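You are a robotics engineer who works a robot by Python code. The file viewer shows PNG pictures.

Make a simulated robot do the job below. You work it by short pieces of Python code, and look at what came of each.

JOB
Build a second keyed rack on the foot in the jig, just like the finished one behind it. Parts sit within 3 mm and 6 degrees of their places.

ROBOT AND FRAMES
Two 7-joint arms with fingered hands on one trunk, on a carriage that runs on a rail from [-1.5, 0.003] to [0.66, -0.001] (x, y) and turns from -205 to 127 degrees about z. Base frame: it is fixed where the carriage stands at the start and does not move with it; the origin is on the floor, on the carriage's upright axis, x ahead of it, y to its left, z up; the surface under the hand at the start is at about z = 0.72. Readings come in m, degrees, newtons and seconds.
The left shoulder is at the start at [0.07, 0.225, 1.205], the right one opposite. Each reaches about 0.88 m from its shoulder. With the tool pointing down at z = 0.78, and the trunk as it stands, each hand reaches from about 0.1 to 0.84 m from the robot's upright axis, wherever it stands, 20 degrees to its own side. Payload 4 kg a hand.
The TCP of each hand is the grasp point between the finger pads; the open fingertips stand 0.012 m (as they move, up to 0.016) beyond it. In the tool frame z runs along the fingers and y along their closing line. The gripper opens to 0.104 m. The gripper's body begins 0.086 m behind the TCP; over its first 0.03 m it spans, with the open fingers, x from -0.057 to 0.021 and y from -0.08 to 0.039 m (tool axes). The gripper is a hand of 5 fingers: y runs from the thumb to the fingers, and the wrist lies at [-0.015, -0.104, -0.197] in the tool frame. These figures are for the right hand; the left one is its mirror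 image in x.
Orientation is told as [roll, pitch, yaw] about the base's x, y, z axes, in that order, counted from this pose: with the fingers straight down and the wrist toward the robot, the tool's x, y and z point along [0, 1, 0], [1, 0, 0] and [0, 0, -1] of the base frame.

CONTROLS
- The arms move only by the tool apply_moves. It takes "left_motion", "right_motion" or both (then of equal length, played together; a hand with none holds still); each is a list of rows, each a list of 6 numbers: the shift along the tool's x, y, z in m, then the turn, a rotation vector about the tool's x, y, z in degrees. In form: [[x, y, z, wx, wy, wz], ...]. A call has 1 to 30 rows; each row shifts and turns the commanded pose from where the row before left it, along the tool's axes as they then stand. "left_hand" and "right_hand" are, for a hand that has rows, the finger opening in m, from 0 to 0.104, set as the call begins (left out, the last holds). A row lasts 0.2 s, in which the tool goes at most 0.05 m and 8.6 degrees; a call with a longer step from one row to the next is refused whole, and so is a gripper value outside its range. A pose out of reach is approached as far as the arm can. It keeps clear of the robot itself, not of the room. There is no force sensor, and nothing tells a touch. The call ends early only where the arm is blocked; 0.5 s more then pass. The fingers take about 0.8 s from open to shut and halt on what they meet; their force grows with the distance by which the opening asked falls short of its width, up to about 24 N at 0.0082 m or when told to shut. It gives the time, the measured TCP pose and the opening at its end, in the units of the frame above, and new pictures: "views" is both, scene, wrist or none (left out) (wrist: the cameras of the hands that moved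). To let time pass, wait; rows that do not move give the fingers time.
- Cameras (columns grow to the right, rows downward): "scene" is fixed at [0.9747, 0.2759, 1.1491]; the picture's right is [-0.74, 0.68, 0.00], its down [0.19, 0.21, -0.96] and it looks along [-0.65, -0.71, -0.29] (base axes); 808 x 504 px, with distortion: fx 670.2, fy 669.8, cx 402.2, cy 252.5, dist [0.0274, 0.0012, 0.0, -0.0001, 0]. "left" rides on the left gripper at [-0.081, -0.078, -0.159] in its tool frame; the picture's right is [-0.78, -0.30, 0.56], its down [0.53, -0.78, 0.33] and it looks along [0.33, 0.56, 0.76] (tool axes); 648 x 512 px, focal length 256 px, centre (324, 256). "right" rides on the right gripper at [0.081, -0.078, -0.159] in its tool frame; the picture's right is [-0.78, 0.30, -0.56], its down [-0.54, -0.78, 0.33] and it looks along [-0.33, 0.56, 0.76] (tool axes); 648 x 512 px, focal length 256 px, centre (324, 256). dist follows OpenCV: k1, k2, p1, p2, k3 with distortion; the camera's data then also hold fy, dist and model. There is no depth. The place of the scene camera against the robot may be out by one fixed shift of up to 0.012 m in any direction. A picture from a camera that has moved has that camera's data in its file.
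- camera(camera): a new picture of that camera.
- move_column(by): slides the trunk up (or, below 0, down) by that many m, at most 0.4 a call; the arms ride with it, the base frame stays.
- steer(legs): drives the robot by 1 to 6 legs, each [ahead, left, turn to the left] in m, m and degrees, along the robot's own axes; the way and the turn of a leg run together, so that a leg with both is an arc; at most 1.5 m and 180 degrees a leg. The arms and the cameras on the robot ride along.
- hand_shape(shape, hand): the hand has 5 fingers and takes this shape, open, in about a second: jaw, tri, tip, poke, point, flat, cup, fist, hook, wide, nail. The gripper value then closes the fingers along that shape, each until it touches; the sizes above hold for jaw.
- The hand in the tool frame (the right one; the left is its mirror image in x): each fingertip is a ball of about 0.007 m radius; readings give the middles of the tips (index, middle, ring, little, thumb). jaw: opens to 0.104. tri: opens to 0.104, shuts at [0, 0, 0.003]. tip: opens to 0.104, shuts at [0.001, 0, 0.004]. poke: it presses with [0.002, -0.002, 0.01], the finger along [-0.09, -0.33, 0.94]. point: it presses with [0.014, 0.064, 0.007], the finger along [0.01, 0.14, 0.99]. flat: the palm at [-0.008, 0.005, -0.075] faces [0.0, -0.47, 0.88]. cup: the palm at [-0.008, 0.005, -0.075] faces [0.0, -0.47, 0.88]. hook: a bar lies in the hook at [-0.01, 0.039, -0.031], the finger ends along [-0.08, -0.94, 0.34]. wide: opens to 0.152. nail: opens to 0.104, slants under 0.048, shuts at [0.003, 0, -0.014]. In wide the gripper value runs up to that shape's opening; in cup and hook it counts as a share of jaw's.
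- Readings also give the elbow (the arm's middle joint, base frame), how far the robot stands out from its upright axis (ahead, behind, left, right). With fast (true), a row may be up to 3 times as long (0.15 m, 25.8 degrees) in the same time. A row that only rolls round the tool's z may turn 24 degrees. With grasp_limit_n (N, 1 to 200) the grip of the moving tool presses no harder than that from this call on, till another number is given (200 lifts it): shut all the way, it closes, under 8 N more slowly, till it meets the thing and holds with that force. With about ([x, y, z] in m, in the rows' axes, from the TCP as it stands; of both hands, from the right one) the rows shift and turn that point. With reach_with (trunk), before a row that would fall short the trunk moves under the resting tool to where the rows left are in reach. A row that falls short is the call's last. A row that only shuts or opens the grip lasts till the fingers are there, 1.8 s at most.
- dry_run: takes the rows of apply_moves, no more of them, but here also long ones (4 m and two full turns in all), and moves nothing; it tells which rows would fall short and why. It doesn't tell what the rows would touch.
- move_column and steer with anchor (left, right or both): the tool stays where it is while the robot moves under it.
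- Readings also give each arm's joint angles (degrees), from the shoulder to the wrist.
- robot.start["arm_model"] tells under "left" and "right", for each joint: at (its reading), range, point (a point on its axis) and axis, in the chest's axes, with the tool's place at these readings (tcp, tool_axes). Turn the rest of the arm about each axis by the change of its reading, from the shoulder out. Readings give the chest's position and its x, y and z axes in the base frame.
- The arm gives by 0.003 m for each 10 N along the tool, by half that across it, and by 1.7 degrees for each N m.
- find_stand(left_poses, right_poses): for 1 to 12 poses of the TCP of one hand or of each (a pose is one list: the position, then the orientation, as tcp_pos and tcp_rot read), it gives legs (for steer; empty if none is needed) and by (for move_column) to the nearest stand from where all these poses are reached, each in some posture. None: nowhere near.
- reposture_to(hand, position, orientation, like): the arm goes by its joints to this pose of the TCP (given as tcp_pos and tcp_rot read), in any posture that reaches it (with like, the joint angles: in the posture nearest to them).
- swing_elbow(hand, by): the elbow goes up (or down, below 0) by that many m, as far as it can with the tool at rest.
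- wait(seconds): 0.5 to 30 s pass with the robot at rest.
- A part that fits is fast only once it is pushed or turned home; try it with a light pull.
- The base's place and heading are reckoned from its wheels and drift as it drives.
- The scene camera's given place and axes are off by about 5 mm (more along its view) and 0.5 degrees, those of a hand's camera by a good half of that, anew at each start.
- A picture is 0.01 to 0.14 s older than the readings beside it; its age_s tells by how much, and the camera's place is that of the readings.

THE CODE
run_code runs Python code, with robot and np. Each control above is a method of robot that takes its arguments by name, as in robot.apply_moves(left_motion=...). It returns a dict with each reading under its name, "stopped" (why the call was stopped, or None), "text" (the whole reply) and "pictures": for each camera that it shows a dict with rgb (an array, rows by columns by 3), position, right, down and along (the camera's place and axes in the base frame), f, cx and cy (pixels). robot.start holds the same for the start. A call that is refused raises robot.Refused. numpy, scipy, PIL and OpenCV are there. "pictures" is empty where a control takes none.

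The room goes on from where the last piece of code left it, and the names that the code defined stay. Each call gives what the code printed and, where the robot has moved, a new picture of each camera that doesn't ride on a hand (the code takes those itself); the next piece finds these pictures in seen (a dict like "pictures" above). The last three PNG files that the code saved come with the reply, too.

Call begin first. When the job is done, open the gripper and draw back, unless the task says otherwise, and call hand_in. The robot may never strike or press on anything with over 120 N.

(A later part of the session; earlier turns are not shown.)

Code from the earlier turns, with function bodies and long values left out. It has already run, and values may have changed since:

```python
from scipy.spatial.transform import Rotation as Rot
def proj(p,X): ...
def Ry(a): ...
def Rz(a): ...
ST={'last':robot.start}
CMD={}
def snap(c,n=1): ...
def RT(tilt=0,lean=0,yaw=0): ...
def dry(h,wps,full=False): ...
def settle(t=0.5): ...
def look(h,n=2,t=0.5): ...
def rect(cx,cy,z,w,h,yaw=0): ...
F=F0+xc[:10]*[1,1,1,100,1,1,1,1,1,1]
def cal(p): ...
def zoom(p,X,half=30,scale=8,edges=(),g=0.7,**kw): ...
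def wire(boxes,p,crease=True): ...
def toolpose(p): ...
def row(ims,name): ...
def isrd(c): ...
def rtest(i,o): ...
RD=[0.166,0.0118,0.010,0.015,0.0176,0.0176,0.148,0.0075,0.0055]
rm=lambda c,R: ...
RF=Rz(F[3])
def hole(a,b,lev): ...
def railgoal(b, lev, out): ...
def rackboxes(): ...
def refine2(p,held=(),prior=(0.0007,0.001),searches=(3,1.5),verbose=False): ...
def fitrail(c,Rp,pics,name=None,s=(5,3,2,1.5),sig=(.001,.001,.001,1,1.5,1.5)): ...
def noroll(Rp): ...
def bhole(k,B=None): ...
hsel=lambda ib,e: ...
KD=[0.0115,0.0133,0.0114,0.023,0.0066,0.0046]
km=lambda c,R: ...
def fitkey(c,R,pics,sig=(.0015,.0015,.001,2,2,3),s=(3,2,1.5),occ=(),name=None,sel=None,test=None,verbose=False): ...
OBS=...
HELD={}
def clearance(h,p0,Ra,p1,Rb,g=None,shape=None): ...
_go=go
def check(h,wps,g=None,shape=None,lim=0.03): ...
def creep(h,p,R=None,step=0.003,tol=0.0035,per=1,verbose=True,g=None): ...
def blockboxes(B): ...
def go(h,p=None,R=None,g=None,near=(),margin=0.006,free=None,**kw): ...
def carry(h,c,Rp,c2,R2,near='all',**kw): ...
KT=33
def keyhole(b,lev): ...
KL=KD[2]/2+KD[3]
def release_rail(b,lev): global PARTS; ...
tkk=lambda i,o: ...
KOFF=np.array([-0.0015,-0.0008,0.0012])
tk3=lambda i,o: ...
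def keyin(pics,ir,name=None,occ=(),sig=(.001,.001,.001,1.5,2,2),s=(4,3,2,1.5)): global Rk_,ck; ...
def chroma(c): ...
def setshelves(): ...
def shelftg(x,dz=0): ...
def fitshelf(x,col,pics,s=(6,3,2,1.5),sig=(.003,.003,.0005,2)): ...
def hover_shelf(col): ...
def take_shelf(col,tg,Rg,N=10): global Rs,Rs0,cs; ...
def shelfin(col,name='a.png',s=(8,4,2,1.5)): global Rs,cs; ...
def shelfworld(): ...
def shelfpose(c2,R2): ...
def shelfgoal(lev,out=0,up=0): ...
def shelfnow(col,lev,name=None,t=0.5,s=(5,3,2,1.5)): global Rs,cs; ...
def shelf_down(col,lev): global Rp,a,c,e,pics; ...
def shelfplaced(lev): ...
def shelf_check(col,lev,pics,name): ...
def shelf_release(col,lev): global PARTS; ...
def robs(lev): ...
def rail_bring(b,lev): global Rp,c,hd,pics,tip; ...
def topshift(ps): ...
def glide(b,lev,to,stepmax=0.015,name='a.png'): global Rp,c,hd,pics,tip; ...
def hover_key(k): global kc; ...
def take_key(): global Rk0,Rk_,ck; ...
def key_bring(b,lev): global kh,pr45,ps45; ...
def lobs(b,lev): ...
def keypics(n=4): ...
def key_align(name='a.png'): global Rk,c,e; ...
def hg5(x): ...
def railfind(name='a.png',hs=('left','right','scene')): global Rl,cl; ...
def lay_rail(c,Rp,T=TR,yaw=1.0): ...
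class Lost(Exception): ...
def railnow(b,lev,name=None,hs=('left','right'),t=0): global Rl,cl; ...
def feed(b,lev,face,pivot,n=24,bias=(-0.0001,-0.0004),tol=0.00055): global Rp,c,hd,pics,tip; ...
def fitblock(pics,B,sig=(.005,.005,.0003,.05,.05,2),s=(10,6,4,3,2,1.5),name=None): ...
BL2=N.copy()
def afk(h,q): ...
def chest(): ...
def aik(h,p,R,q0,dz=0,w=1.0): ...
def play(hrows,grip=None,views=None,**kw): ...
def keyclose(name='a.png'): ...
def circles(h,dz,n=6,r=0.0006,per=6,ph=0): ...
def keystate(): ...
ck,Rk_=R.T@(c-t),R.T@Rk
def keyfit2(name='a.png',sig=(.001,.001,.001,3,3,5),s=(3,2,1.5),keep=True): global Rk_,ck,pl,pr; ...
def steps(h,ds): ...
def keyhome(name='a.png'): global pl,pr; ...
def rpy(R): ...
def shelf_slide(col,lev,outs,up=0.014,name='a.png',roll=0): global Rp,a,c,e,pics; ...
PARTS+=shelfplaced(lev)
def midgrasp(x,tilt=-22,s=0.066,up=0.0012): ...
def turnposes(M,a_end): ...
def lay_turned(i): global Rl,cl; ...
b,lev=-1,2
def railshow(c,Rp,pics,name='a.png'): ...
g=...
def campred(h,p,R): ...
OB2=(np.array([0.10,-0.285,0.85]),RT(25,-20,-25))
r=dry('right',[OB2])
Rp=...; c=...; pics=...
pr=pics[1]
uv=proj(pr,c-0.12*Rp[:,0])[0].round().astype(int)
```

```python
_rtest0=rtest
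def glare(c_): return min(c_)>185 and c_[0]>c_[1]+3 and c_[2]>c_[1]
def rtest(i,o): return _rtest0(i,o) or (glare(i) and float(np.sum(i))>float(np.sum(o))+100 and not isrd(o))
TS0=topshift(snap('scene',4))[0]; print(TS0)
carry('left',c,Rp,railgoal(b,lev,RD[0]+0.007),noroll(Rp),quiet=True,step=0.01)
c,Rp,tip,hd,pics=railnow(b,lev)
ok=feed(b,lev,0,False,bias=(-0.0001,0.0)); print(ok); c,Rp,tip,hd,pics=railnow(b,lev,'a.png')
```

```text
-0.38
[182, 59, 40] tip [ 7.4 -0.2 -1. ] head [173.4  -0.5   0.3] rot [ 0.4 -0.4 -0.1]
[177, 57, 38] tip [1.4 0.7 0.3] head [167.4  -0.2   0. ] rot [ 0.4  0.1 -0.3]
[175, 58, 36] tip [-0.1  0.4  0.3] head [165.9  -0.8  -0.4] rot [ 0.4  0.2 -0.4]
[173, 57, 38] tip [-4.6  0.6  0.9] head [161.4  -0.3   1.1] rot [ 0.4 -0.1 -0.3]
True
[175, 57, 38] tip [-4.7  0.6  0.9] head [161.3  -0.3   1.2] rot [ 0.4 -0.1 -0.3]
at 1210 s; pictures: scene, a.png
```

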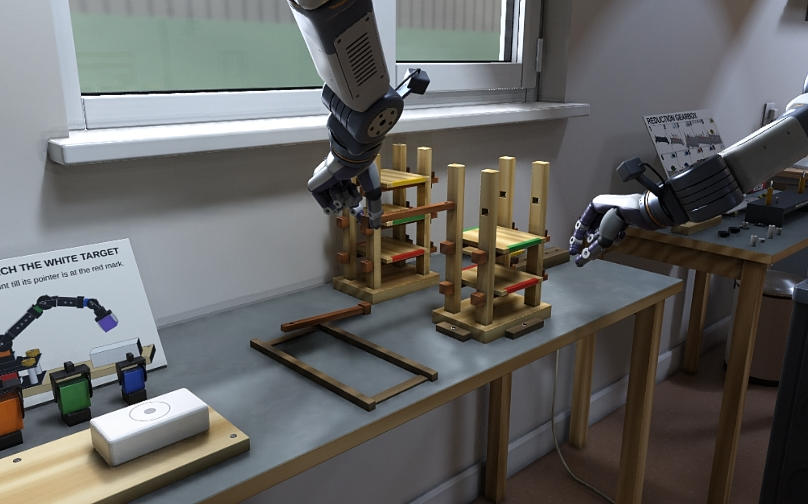

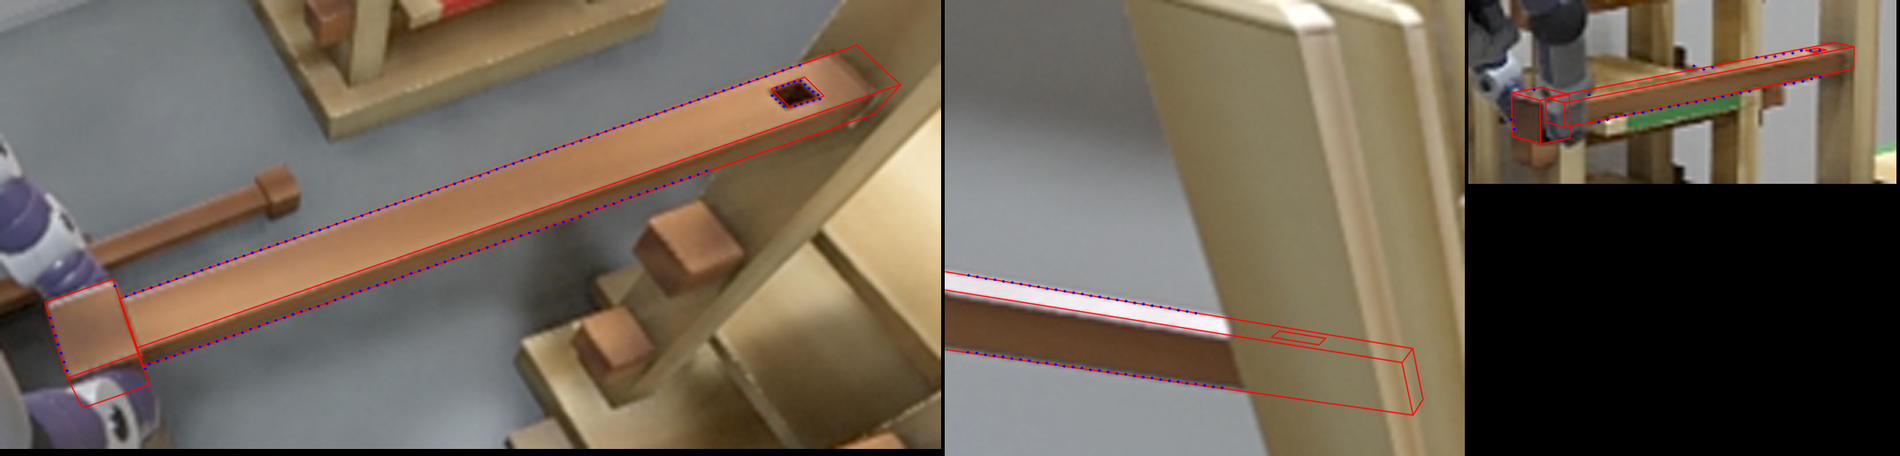

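```python
HB=np.array([0.0001,0.0005])
def glide(b,lev,to,stepmax=0.015,name='a.png'):
    global c,Rp,tip,hd,pics
    for i in range(24):
        if tip[0]<to+0.001: return True
        dx=max(to-tip[0],-stepmax); x0=tip[0]
        _go('left',CMD['left'][0]+RF@np.array([dx,-0.7*(hd[1]-HB[0]),-0.7*(hd[2]-HB[1])]),step=0.005,quiet=True)
        c,Rp,tip,hd,pics=railnow(b,lev,name); ts=topshift(pics[2]); 
        if abs(ts[0]-TS0)>0.3 or ts[1]<20: print('   tops',ts)
        dc=np.abs(np.array([q.get('dcorr',np.zeros(6))[:3] for q in pics])).max()
        if tip[0]-(x0+dx)>0.003 or abs(ts[0]-TS0)>1.5 or dc>0.003 or ST['last']['stopped']:
            print('STOP',dc); _go('left',CMD['left'][0]+RF[:,0]*0.002,quiet=True); return False
    return False
ok=glide(b,lev,-0.010,0.004) and glide(b,lev,-0.024,0.007) and glide(b,lev,-0.119,0.013); print(ok)
```

```text
[172, 58, 36] tip [-8.7  0.5  0.6] head [157.3  -0.   -0.1] rot [ 0.5  0.2 -0.2]
[169, 57, 35] tip [-9.5  0.5  0.5] head [156.5  -0.5   0.4] rot [ 0.4  0.  -0.3]
[156, 56, 33] tip [-16.6   0.4   0.5] head [149.4   0.6   0.1] rot [0.5 0.1 0.1]
[141, 60, 31] tip [-23.8   0.5   0.9] head [142.2  -0.3   1.4] rot [ 0.5 -0.2 -0.3]
[123, 70, 32] tip [-37.1  -0.4   0.6] head [128.9   0.8   1.1] rot [ 0.7 -0.2  0.4]
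[123, 76, 34] tip [-50.   -0.7   0.3] head [116.    0.8   0.7] rot [ 0.8 -0.1  0.5]
[132, 86, 31] tip [-63.4  -0.6   0.3] head [102.6   0.3   0. ] rot [0.9 0.1 0.3]
[132, 94, 29] tip [-75.7  -0.7   0.4] head [90.3  0.3  0.3] rot [1.  0.  0.3]
[131, 95, 29] tip [-88.8  -0.6   0.4] head [77.2 -0.8 -0.3] rot [ 1.   0.2 -0.1]
[125, 102, 22] tip [-100.6   -0.1   -1.3] head [65.3  0.6  1.5] rot [ 0.9 -1.   0.2]
[118, 83, 25] tip [-113.6   -0.3   -1.4] head [52.4 -0.4  0.9] rot [ 0.8 -0.8 -0. ]
[115, 85, 22] tip [-119.2    0.     0.8] head [46.8 -0.4 -0.2] rot [ 0.8  0.3 -0.1]
True
at 1221 s; pictures: scene, a.png
```

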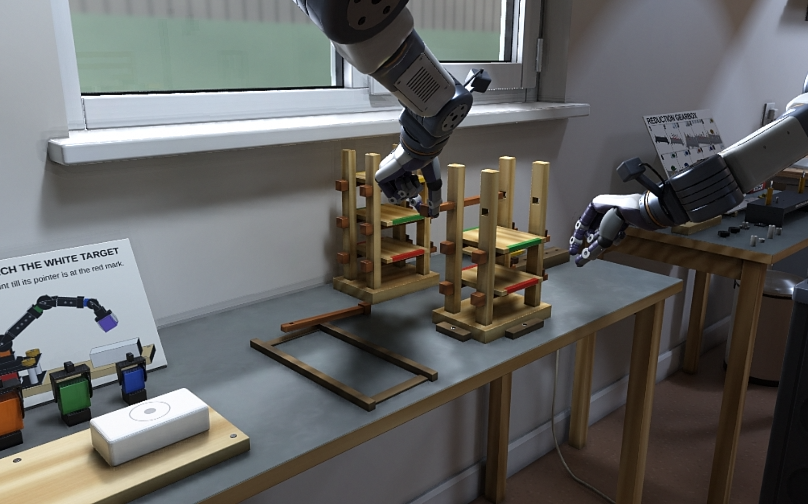

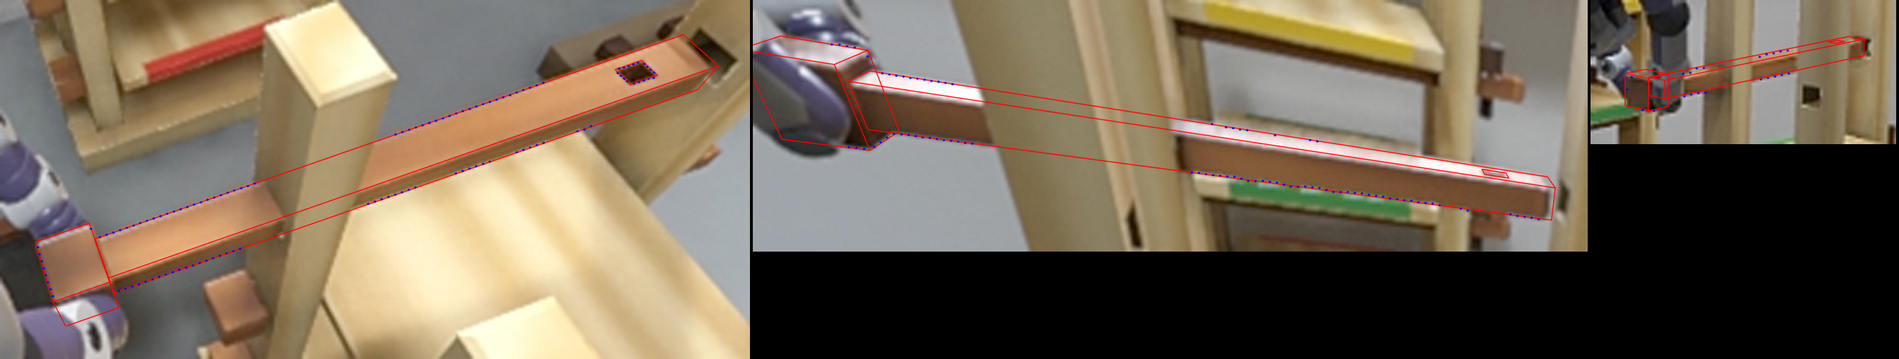

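```python
ok=feed(b,lev,-0.124,True,bias=(0.0,0.0003)); print(ok); c,Rp,tip,hd,pics=railnow(b,lev,'a.png'); print(topshift(pics[2]))
```

```text
[117, 81, 19] tip [-123.2   -0.     0.6] head [42.8  0.1  0. ] rot [0.9 0.2 0. ]
[113, 71, 20] tip [-126.8    0.     0.2] head [39.2 -0.3  0.1] rot [ 1.1  0.  -0.1]
[108, 67, 21] tip [-130.     0.1    0.5] head [36.  -0.1  0.1] rot [ 1.1  0.1 -0.1]
True
[109, 68, 21] tip [-130.4    0.1    0.4] head [35.6 -0.1  0.2] rot [ 1.2  0.1 -0.1]
(-0.52, 80)
at 1222 s; pictures: scene, a.png
```

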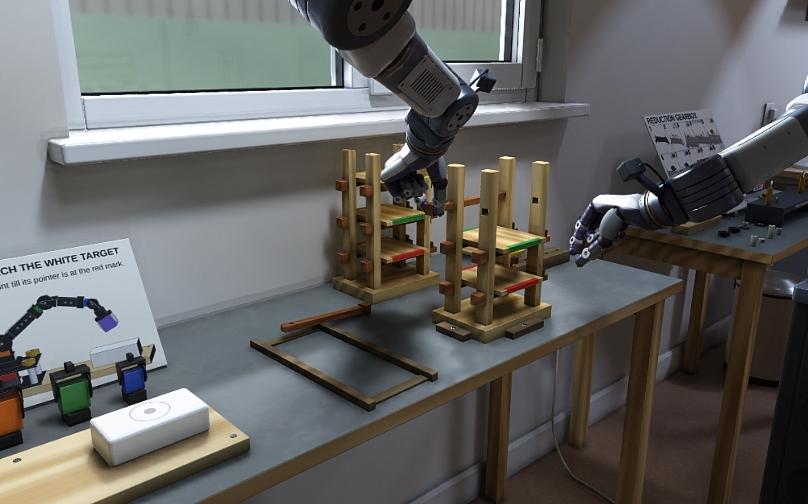

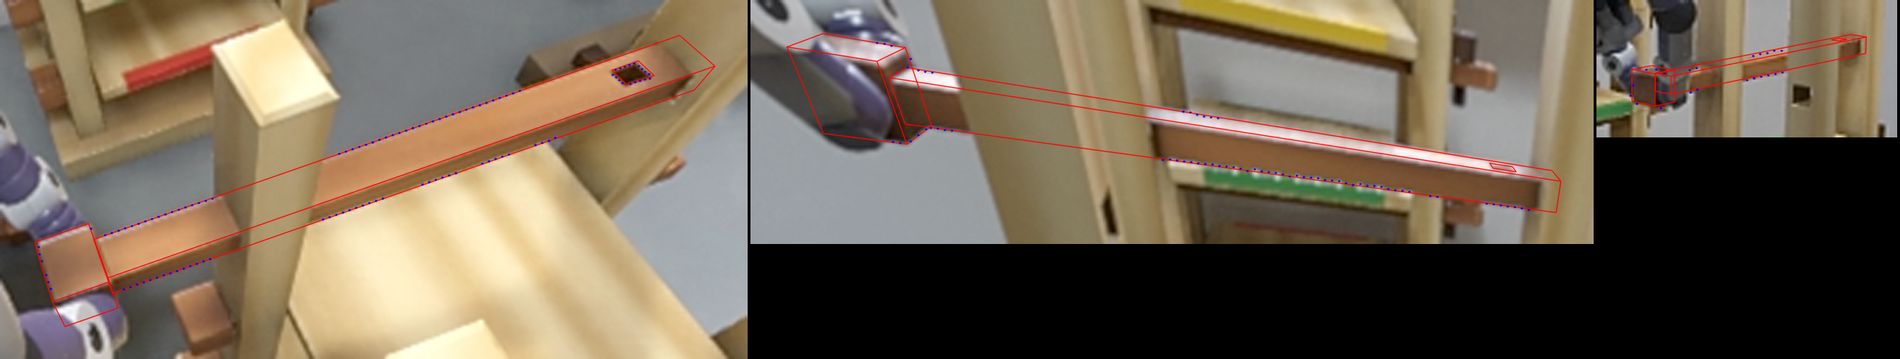

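```python
HB=np.array([0.0,0.0002])
ok=glide(b,lev,-0.162,0.009); print(ok)
if ok:
    creep('left',CMD['left'][0]-RF[:,0]*(hd[0]+0.0008),step=0.0015,tol=0.0022)
    c,Rp,tip,hd,pics=railnow(b,lev,'a.png'); print(topshift(pics[2]))
```

```text
[96, 54, 15] tip [-139.6    0.     0.5] head [26.4  0.3  0.3] rot [1.4 0.1 0.1]
[81, 39, 11] tip [-148.8   -2.8   -5.8] head [17.   0.9  2. ] rot [ 1.4 -2.7  1.3]
[78, 43, 12] tip [-156.9   -3.2   -5.6] head [8.9 0.4 1.9] rot [ 1.5 -2.6  1.3]
[77, 42, 11] tip [-161.    -3.4   -5.8] head [4.8 0.  1.7] rot [ 1.6 -2.6  1.2]
True
creep ok cmd [ 0.2355 -0.4358  0.9225] meas [ 0.2364 -0.4342  0.9239] [-25.3, -0.8, -89.3] lag mm [-1.4 -0.2  1.   0.9]
[79, 41, 13] tip [-165.1   -2.9   -6.6] head [0.6 0.1 1.6] rot [ 1.8 -2.8  1.1]
(-0.58, 62)
at 1227 s; pictures: scene, a.png
```

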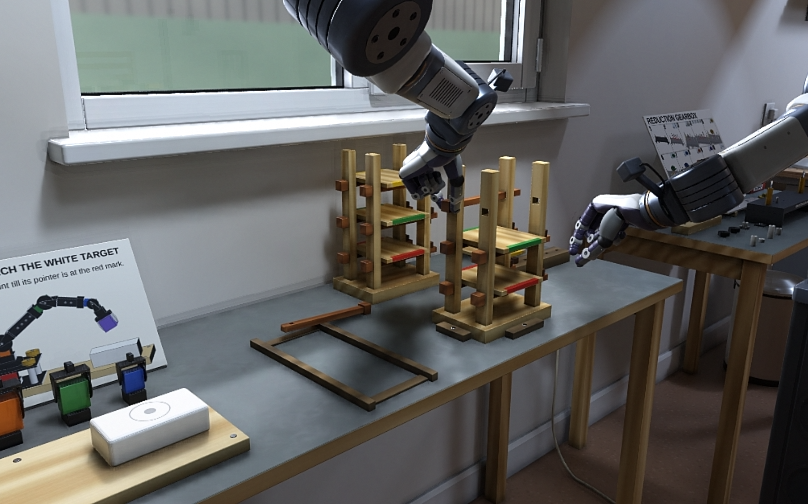

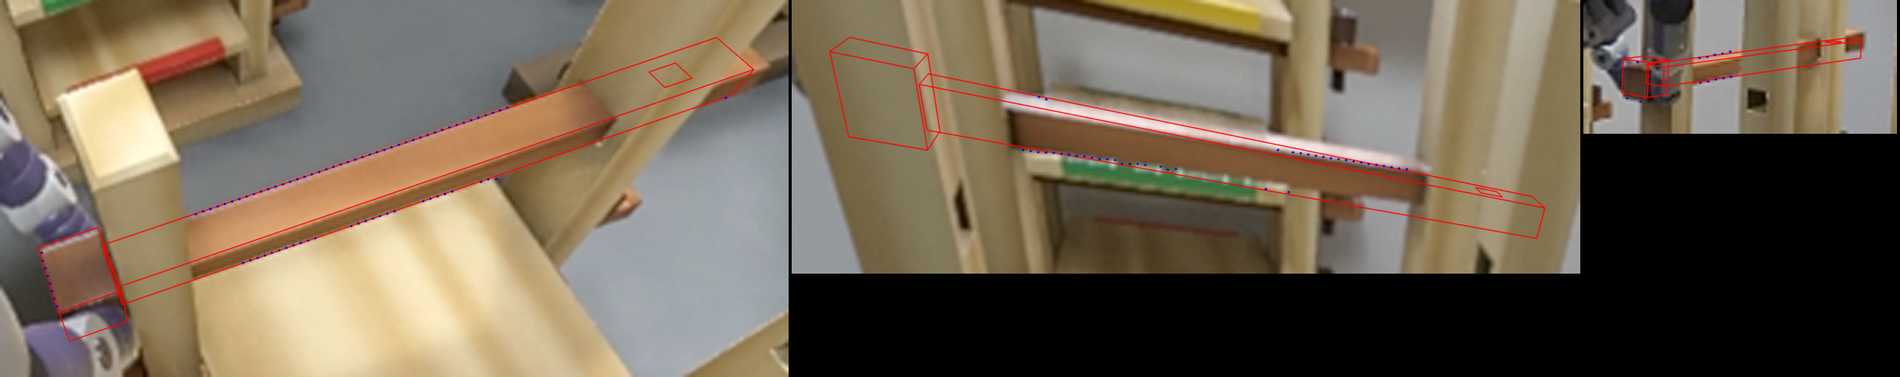

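```python
def headgap(b,lev,pics,name='a.png',g0=0.0005):
    c,Rp,n=fitrail(railgoal(b,lev,g0),RF,pics,name,s=(3,2,1.5),sig=(.002,.0002,.0002,0.3,0.05,0.05)); hd=RF.T@(c-railgoal(b,lev,0)); print(n,'head',np.round(hd*1000,2)); return hd
hd=headgap(b,lev,pics)
if hd[0]>0.0004:
    creep('left',CMD['left'][0]-RF[:,0]*(hd[0]+0.0005)+[0,0,0.0005],step=0.001,tol=0.0025)
    pics=[refine2(snap(h,2),rm(railgoal(b,lev,0),RF)[0]) for h in ('left','right','scene')]; hd=headgap(b,lev,pics); print(topshift(pics[2]))
```

```text
[81, 47, 18] head [ 0.36 -0.21  0.32]
at 1227 s; pictures: a.png
```

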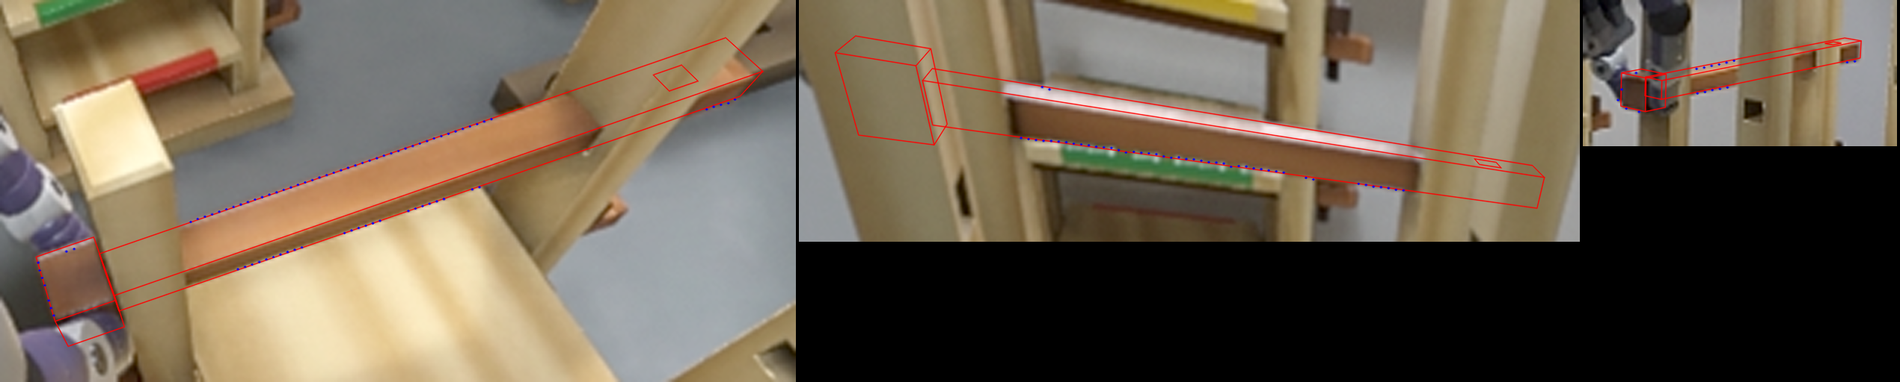

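```python
release_rail(b,lev)
go('left',(0.40,-0.40,0.92),quiet=True)
print(topshift(snap('scene',4)))
W=[((0,-0.29,0.87),RT(30)),((bhole(4,BL2)[0]-0.02,-0.50,0.84),RT(KT,0,BL2[3])),(bhole(4,BL2)+[-0.02,0,0.055],RT(KT,0,BL2[3]))]
check('right',W); r=dry('right',W)
if 'every row' in r['text']:
    for p_,R_ in W: go('right',p_,R_,g=0.026,quiet=True)
    pr=cal(look('right',3)); N=fitblock([pr],BL2,name='a.png'); print(N)
    for k in (4,5):
        c,R,n=fitkey(bhole(k,N)+[0,0,KD[2]/2],Rz(N[3]),[pr],sig=(.0015,.0015,.0001,.3,.3,2),s=(4,3,2,1.5),sel=hsel,test=tkk); print(n,(c-bhole(k,N))*1000)
    print(ST['last']['right_joint angles'])
```

```text
(-0.34, 78)
[ 0.   -0.29  0.87] {}
[-0.082 -0.5    0.84 ] {}
[-0.082 -0.528  0.801] {}
every row is in reach
block [-1.  -1.4 -0.2] [-0.01  0.01 -0.01] [89]
[-0.1165 -0.5291  0.7459 -0.7823  0.2189  0.0429  0.025  -0.0896  0.0084  0.0061]
[13] [1.0634 0.0281 5.2999]
[14] [ 0.1436 -0.7611  5.3025]
[31.0, 40.8, -75.8, 59.6, -23.4, 7.9, 124.3]
at 1238 s; pictures: scene, a.png
```

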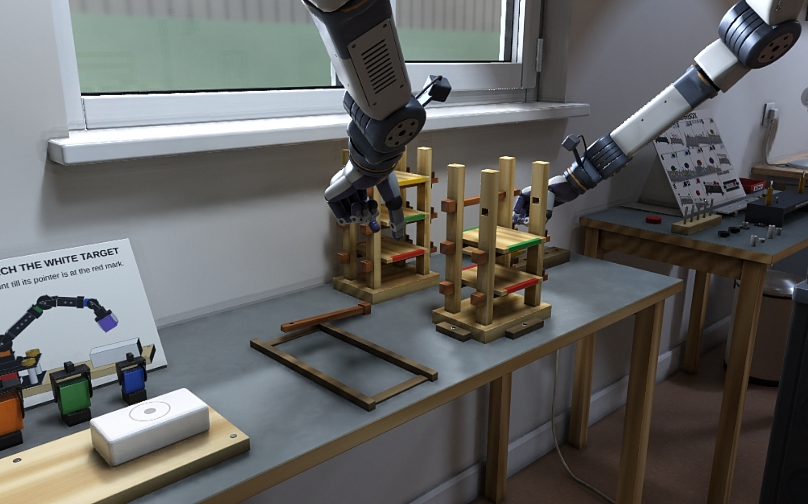

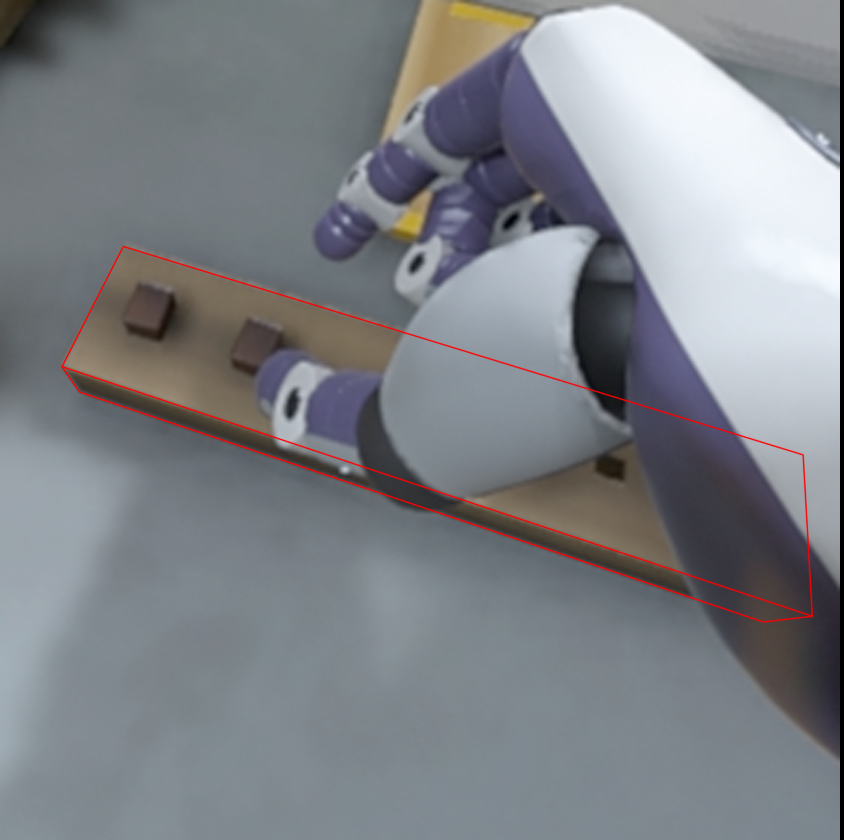

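```python
BL2=N.copy(); OBS['block']=blockboxes(BL2); KOFF[2]=0.0025
print(hover_key(4)); print(ST['last']['right_fingertips'])
```

```text
[14] key [2.  0.9 0. ] to go [  6.8   2.1 -14.4]
block (array([ 0.0014,  0.0005, -0.0008]), 83)
creep ok cmd [-0.0644 -0.5292  0.757 ] meas [-0.0658 -0.5307  0.7557] [33.0, -0.4, -90.7] lag mm [-2.5 -1.3 -1.3]
[15] key [ 1.   0.5 -0. ] to go [ 0.2  0.8 -0.4]
block [ 0.0003  0.0004 -0.0003] 54
True
[[-0.0004, 0.0185, 0.0045], [-0.0082, -0.0046, -0.0468], [-0.0247, -0.0074, -0.055], [-0.0358, -0.0078, -0.061], [0.0, -0.0207, 0.0034]]
at 1244 s; pictures: scene, b.png, a.png
```

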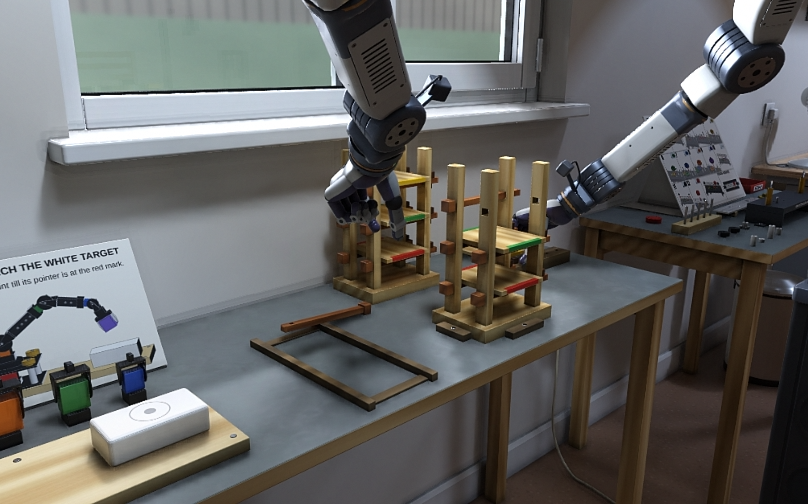

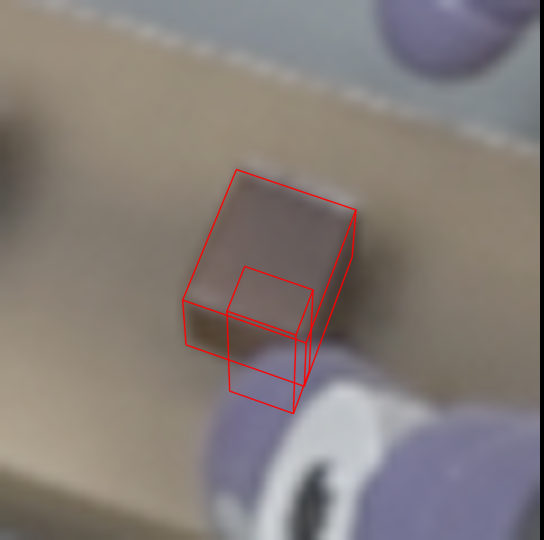

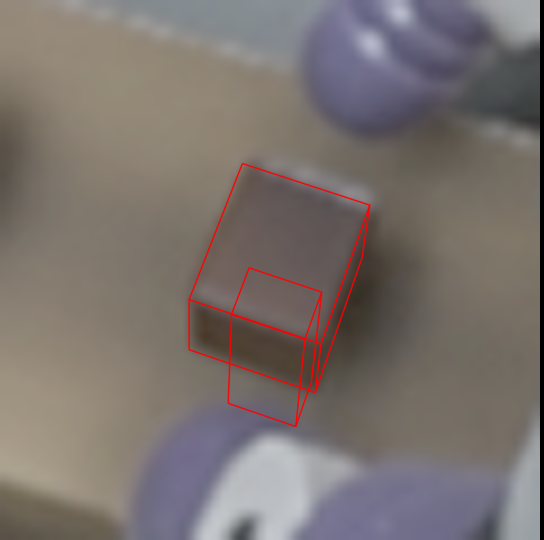

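```python
_go('right',CMD['right'][0]+[-0.0003,-0.0002,0.0013])
print(take_key())
```

```text
right at [-0.066  -0.5304  0.7561] [33.0, -0.6, -90.7] err mm [-1.3 -1.  -2.2] deg [-0.3  0.  -0. ] w 0.0242
right at [-0.0662 -0.5304  0.7556] [32.8, -0.4, -90.5] err mm [-1.5 -1.  -2.7] deg [-0.1  0.2  0.2] w 0.0129
[[0.0018, 0.0103, 0.0045], [-0.0083, -0.003, -0.0549], [-0.0251, -0.007, -0.0621], [-0.0364, -0.0067, -0.0678], [0.0001, -0.02, 0.003]]
[ 0.4 -1.3  6.8]
[9, 0] in hand [ 0.9 -2.2  7.1] rot [ 0.   0.5 -1.5]
[[0.0024, 0.0085, 0.0041], [-0.0081, -0.0034, -0.0544], [-0.0247, -0.006, -0.0611], [-0.0354, -0.0063, -0.068], [0.0, -0.0168, 0.0026]]
True
at 1249 s; pictures: scene, a.png
```

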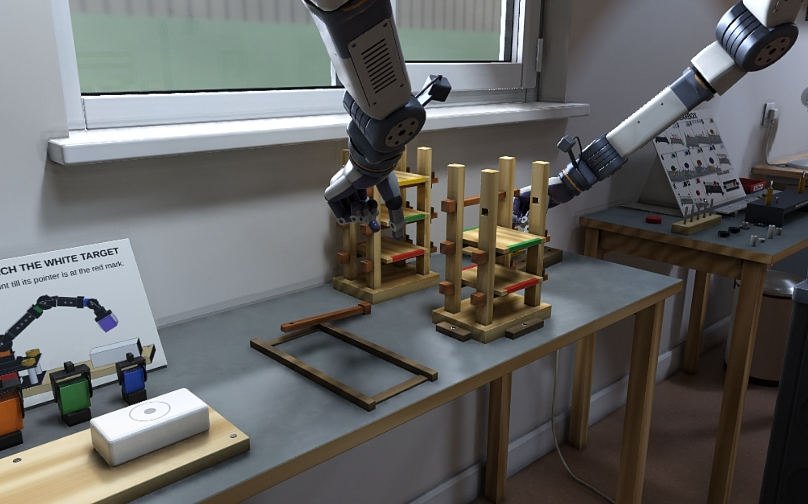

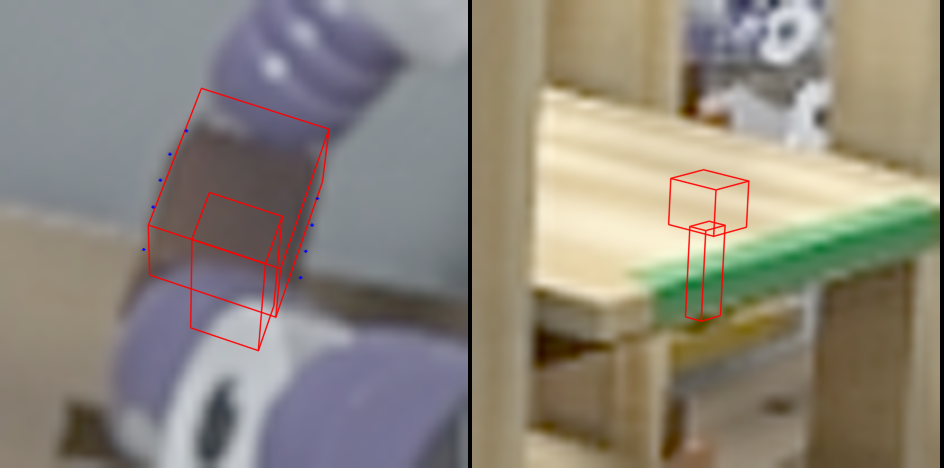

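```python
ck=np.array([0.0009,-0.004,0.0075]); kh=keyhole(b,lev)
occ=[(q[0],q[1],q[2]+0.001) for q in rackboxes()+PARTS]
occ2=[(q[0],q[1],q[2]+0.001) for q in rackboxes()]+[(q[0],q[1],q[2]+0.0003) for q in PARTS]
hr=rect(kh[0],kh[1],kh[2],0.0075,0.0055,F[3])
r=dry('right',[(kh+[-0.10,0,0.05],RT(33)),(kh+[0,0,0.03],RT(33)),(kh+[0,0,0.01],RT(30))]); check('left',[((0.38,-0.27,0.94),RT(-20)),lobs(b,lev)]); r2=dry('left',[((0.38,-0.27,0.94),RT(-20)),lobs(b,lev)])
if 'every row' in r['text']:
    c,Rk=key_bring(b,lev); print(ST['last']['right_fingertips'])
    if 'every row' in r2['text']:
        go('left',(0.38,-0.27,0.94),RT(-20),g=0.012,quiet=True); go('left',*lobs(b,lev),quiet=True); settle()
        c,Rk=keyin(keypics(),0,'a.png',sig=(.0015,.0015,.0015,4,4,8),occ=occ,s=(5,4,3,2,1.5))
```

```text
every row is in reach
[ 0.38 -0.27  0.94] {}
[ 0.13  -0.285  0.936] {}
every row is in reach
[9, 9] in hand [ 0.7 -2.3  7.9] rot [-1.4 -0.6 -1.4]
[[0.0024, 0.0085, 0.0041], [-0.0081, -0.0034, -0.0544], [-0.0247, -0.006, -0.0611], [-0.0354, -0.0063, -0.068], [0.0, -0.0168, 0.0026]]
[11, 16, 9] in hand [ 1.1 -3.   7.4] rot [  0.7 -13.9   3.5]
at 1256 s; pictures: scene, b.png, a.png
```

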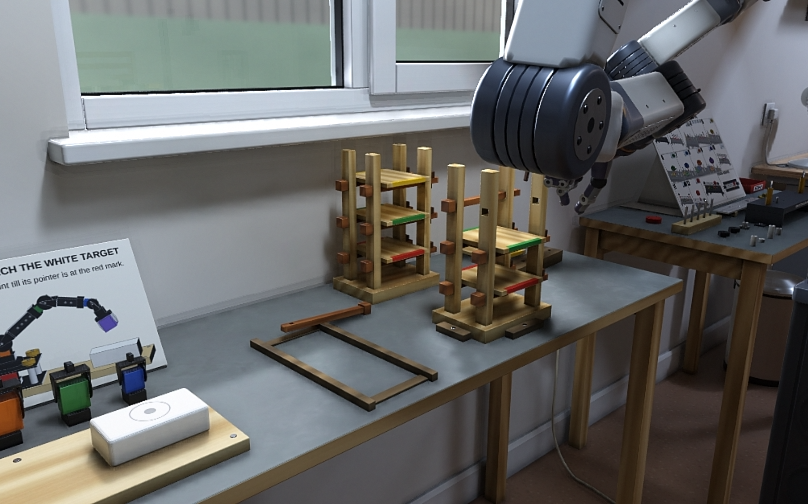

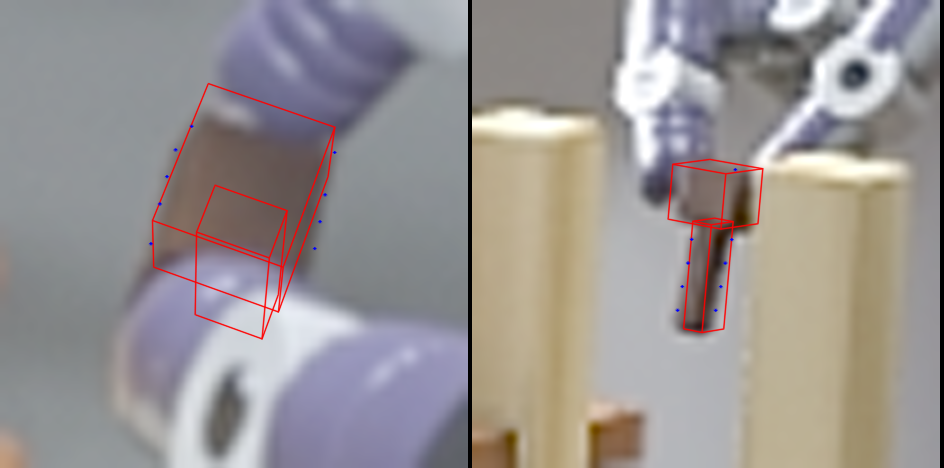

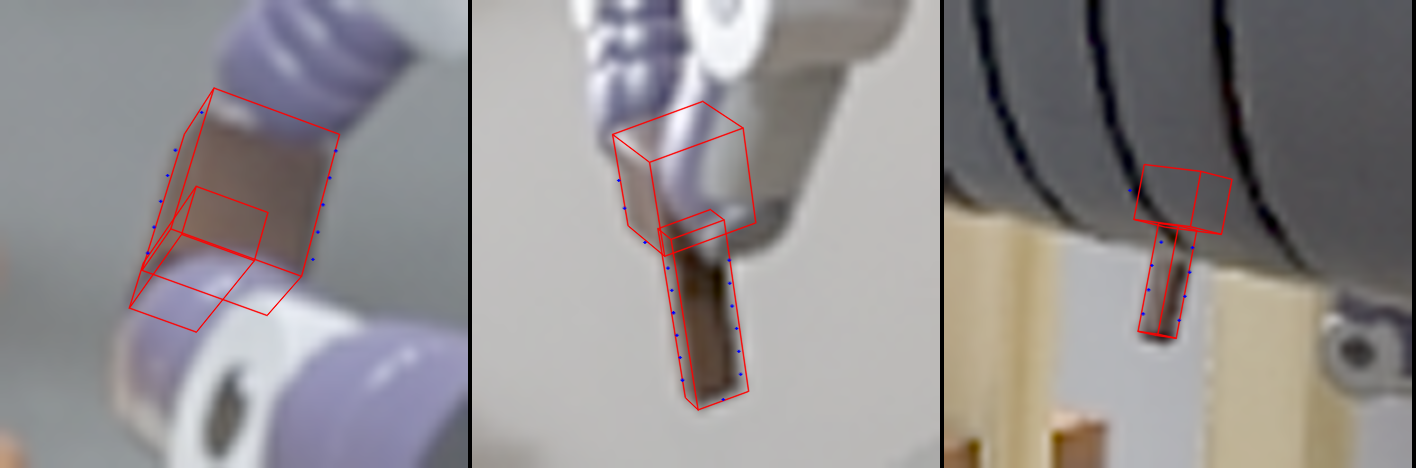

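```python
R2=Ry(-4)@RF; p,R=CMD['right']; dR=R2@Rk.T
def kp(off): return (kh+np.array(off)+KL*R2[:,2]+dR@(p-c),dR@R)
HELD['right']=None; print(rpy(dR@R)); check('right',[kp((-0.022,0,0.007)),kp((0,0,0.003)),kp((0.001,0,-0.012))]); r=dry('right',[kp((-0.022,0,0.007)),kp((0,0,0.003)),kp((0.001,0,-0.012))])
if 'every row' in r['text']:
    _go('right',*kp((-0.022,0,0.007)),step=0.008,astep=3,quiet=True)
    pics=keypics(5); c,Rk=keyin(pics,0,'a.png',sig=(.001,.001,.001,3,3,5),occ=occ,s=(4,3,2,1.5)); print('tip',np.round((c-KL*Rk[:,2]-kh)*1000,1)); keystate()
    row([zoom(p_,kh,22,13,hr,g=0.6) for p_ in pics],'b.png')
```

```text
[np.float64(23.479139836351045), np.float64(-1.211542199671614), np.float64(-92.57039403723088)]
[ 0.055 -0.436  0.968] {'rack': (np.float64(25.6), 1.0, 0)}
[ 0.077 -0.436  0.964] {'rack': (np.float64(3.6), 1.0, 20), 'rail': (np.float64(25.7), 1.0, 20)}
[ 0.078 -0.436  0.949] {'rack': (np.float64(2.6), 1.0, 20), 'rail': (np.float64(10.9), 1.0, 20)}
every row is in reach
[12, 16, 10] in hand [ 1.  -3.8  7.1] rot [ 0.9 -5.3  2.8]
tip [-21.4   2.1   6.6]
cmd [-27.2  -2.7  40.1] pinch mid [-24.9  -0.   36.5] gap 25.3
at 1258 s; pictures: scene, a.png, b.png
```

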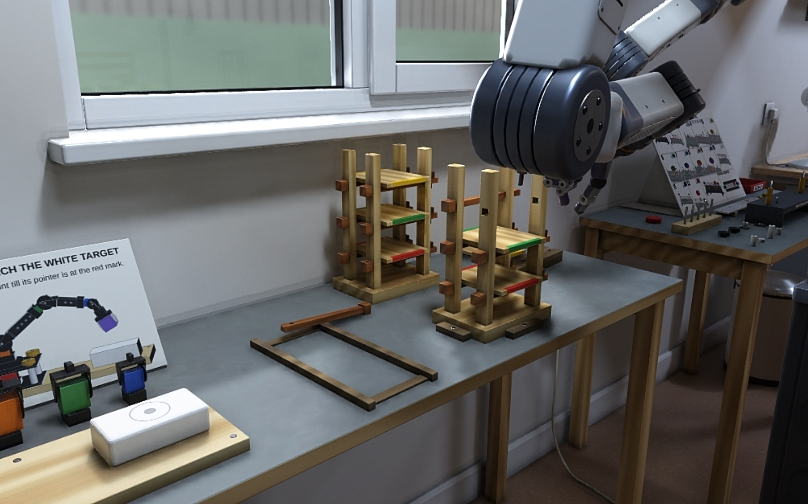

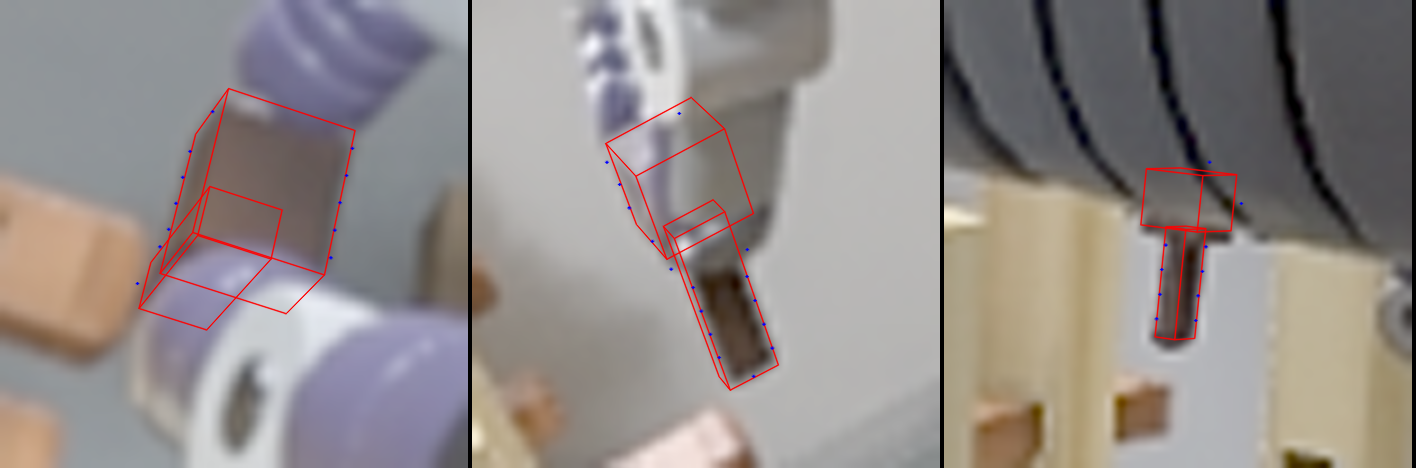

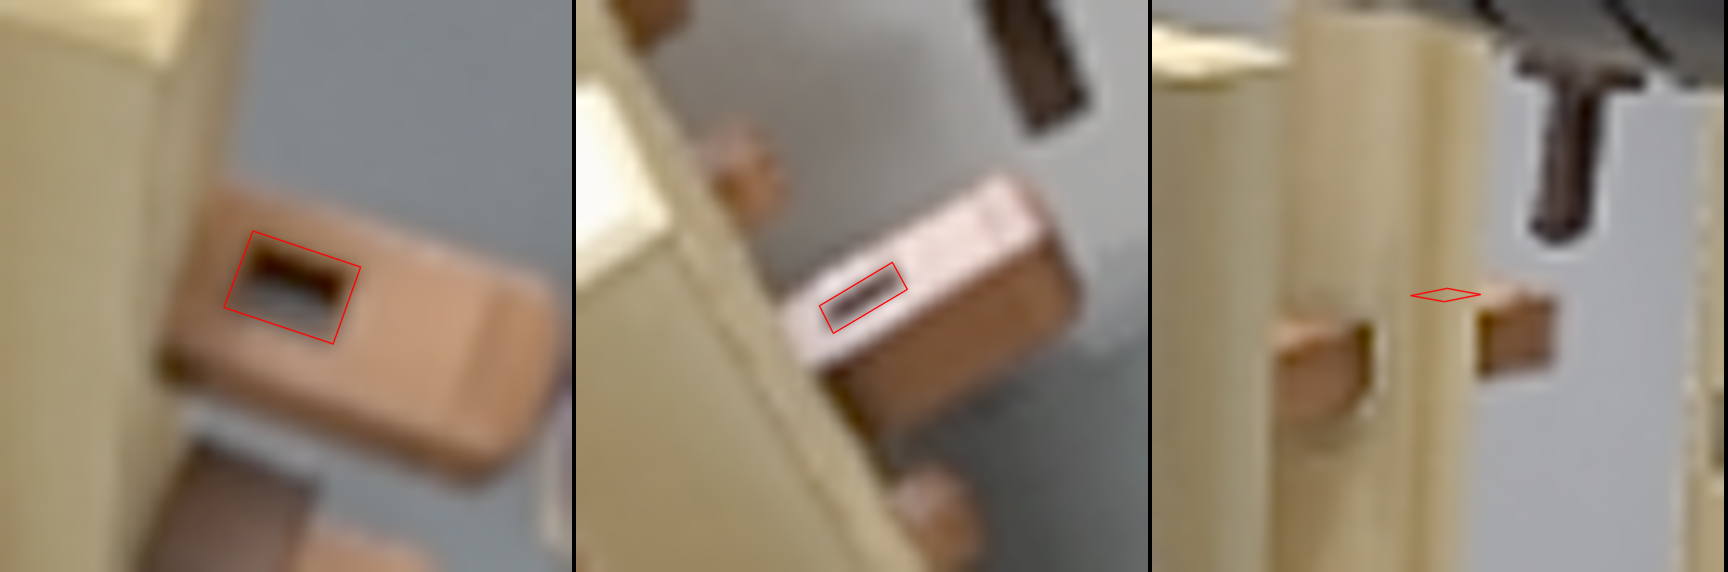

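```python
def keyfit3(name='a.png',sig=(.0007,.0007,.0007,1,1.5,2),s=(3,2,1.5),keep=True,hs=('right','left','scene')):
    global ck,Rk_,pics
    pics=[refine2(snap(h,6)) for h in hs]; t,R=toolpose(pics[0])
    c,Rk,n=fitkey(t+R@ck,R@Rk_,pics,sig=sig,s=s,test=tk3,occ=occ2); e=c-KL*Rk[:,2]-kh; em=t+R@ck-KL*(R@Rk_)[:,2]-kh
    print(n,'head',np.round((c-kh)*1000,1),'tip',np.round(e*1000,1),'model',np.round(em*1000,1),'rot',np.round(Rot.from_matrix(Rk@RF.T).as_rotvec(degrees=True),1),'in hand',np.round(R.T@(c-t)*1000,1))
    if keep: ck,Rk_=R.T@(c-t),R.T@Rk
    m=c-0.018*Rk[:,2]; ims=[]
    for p_ in pics: ims+=[zoom(p_,m,18,17,wire(km(c,Rk)[0],p_)+hr,g=0.5)]
    row(ims,name); return c,Rk,e
R2=Ry(-4.5)@Rz(0.5)@RF
carry('right',c,Rk,kh+[-0.0125,0,0.004]+KL*R2[:,2],R2,step=0.005,quiet=True)
c,Rk,e=keyfit3()
for i in range(2):
    if abs(e[1])<0.0004: break
    _go('right',CMD['right'][0]-[0,e[1]*0.8,(e[2]-0.0035)*0.8],quiet=True); c,Rk,e=keyfit3()
```

```text
[12, 16, 5] head [-14.2  -0.9  30.3] tip [-12.3  -1.1   4.1] model [-12.2  -0.9   4.2] rot [-0.4 -4.3  0.4] in hand [ 1.  -3.7  7.2]
[12, 14, 4] head [-14.5  -0.4  30.7] tip [-12.5  -0.7   4.6] model [-12.6  -0.7   4.4] rot [-0.5 -4.4 -0.2] in hand [ 1.1 -3.7  7. ]
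[12, 15, 5] head [-14.4   0.5  29.6] tip [-12.6   0.2   3.5] model [-12.4   0.2   3.6] rot [-0.6 -4.1 -0.2] in hand [ 1.  -3.8  7.1]
at 1259 s; pictures: scene, a.png
```

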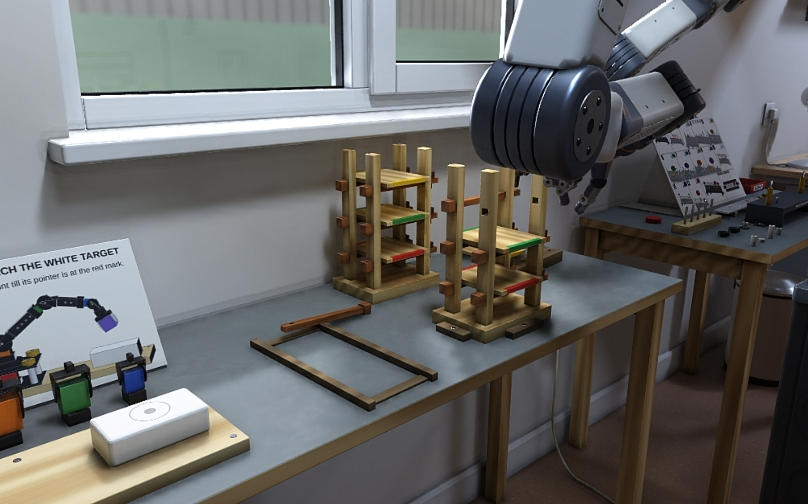

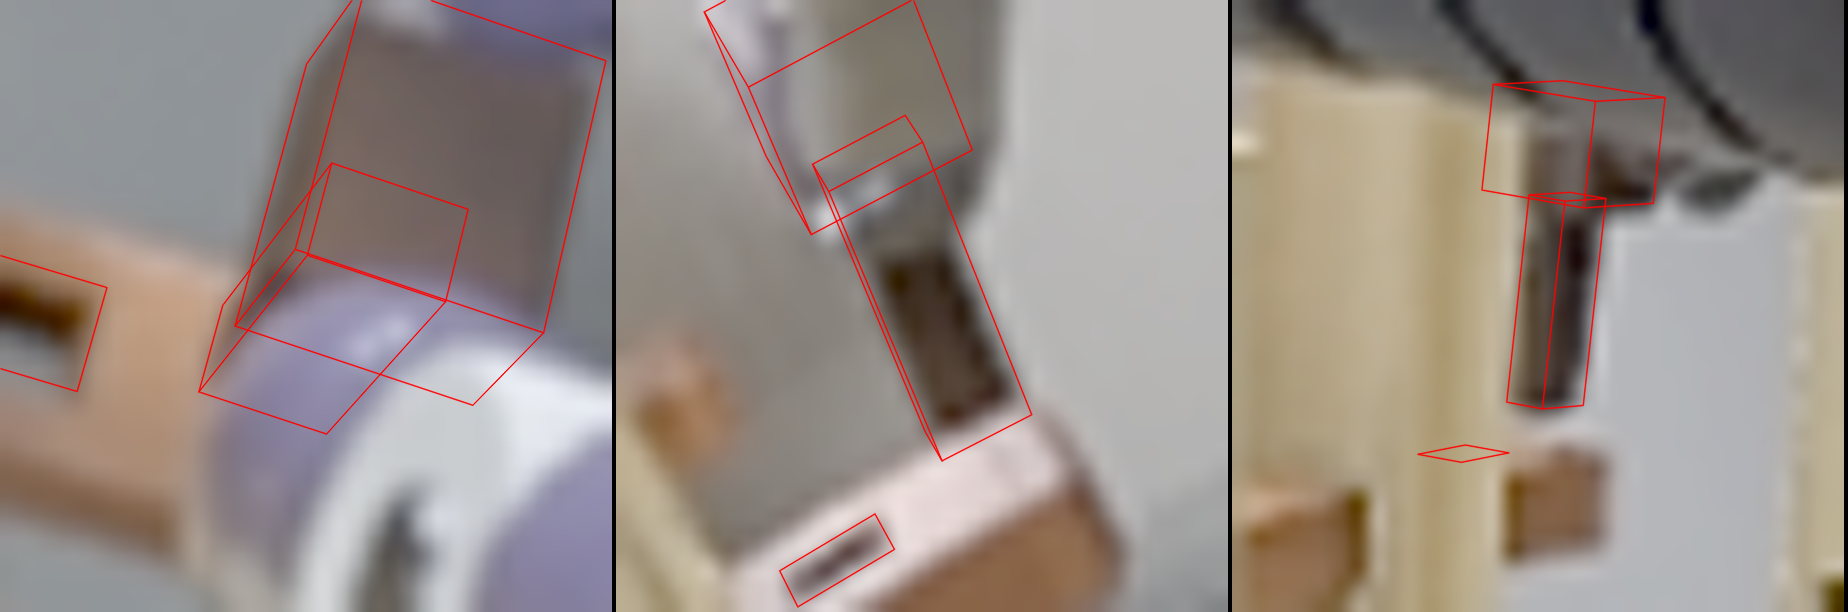

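```python
_go('right',CMD['right'][0]+np.array([0.0003,0,0.003])-e*[1,0.5,1],step=0.004,quiet=True)
for i in range(4):
    c,Rk,e=keyfit3(sig=(.0005,.0003,.0004,0.5,1,1),keep=False,hs=('right','left'))
    if abs(e[0]-0.0002)<0.00045 and abs(e[1])<0.0004 and e[2]<0.0028: break
    if i<3: _go('right',CMD['right'][0]-(e-[0.0002,0,0.002])*0.7,quiet=True)
keystate()
```

```text
[11, 12] head [-1.8 -0.1 28.6] tip [ 0.1 -0.3  2.4] model [-0.  -0.3  2.3] rot [-0.6 -4.1  0. ] in hand [ 1.1 -3.7  7. ]
cmd [-5.1 -2.8 35.7] pinch mid [-2.8 -1.1 32.6] gap 25.3
at 1261 s; pictures: scene, a.png
```

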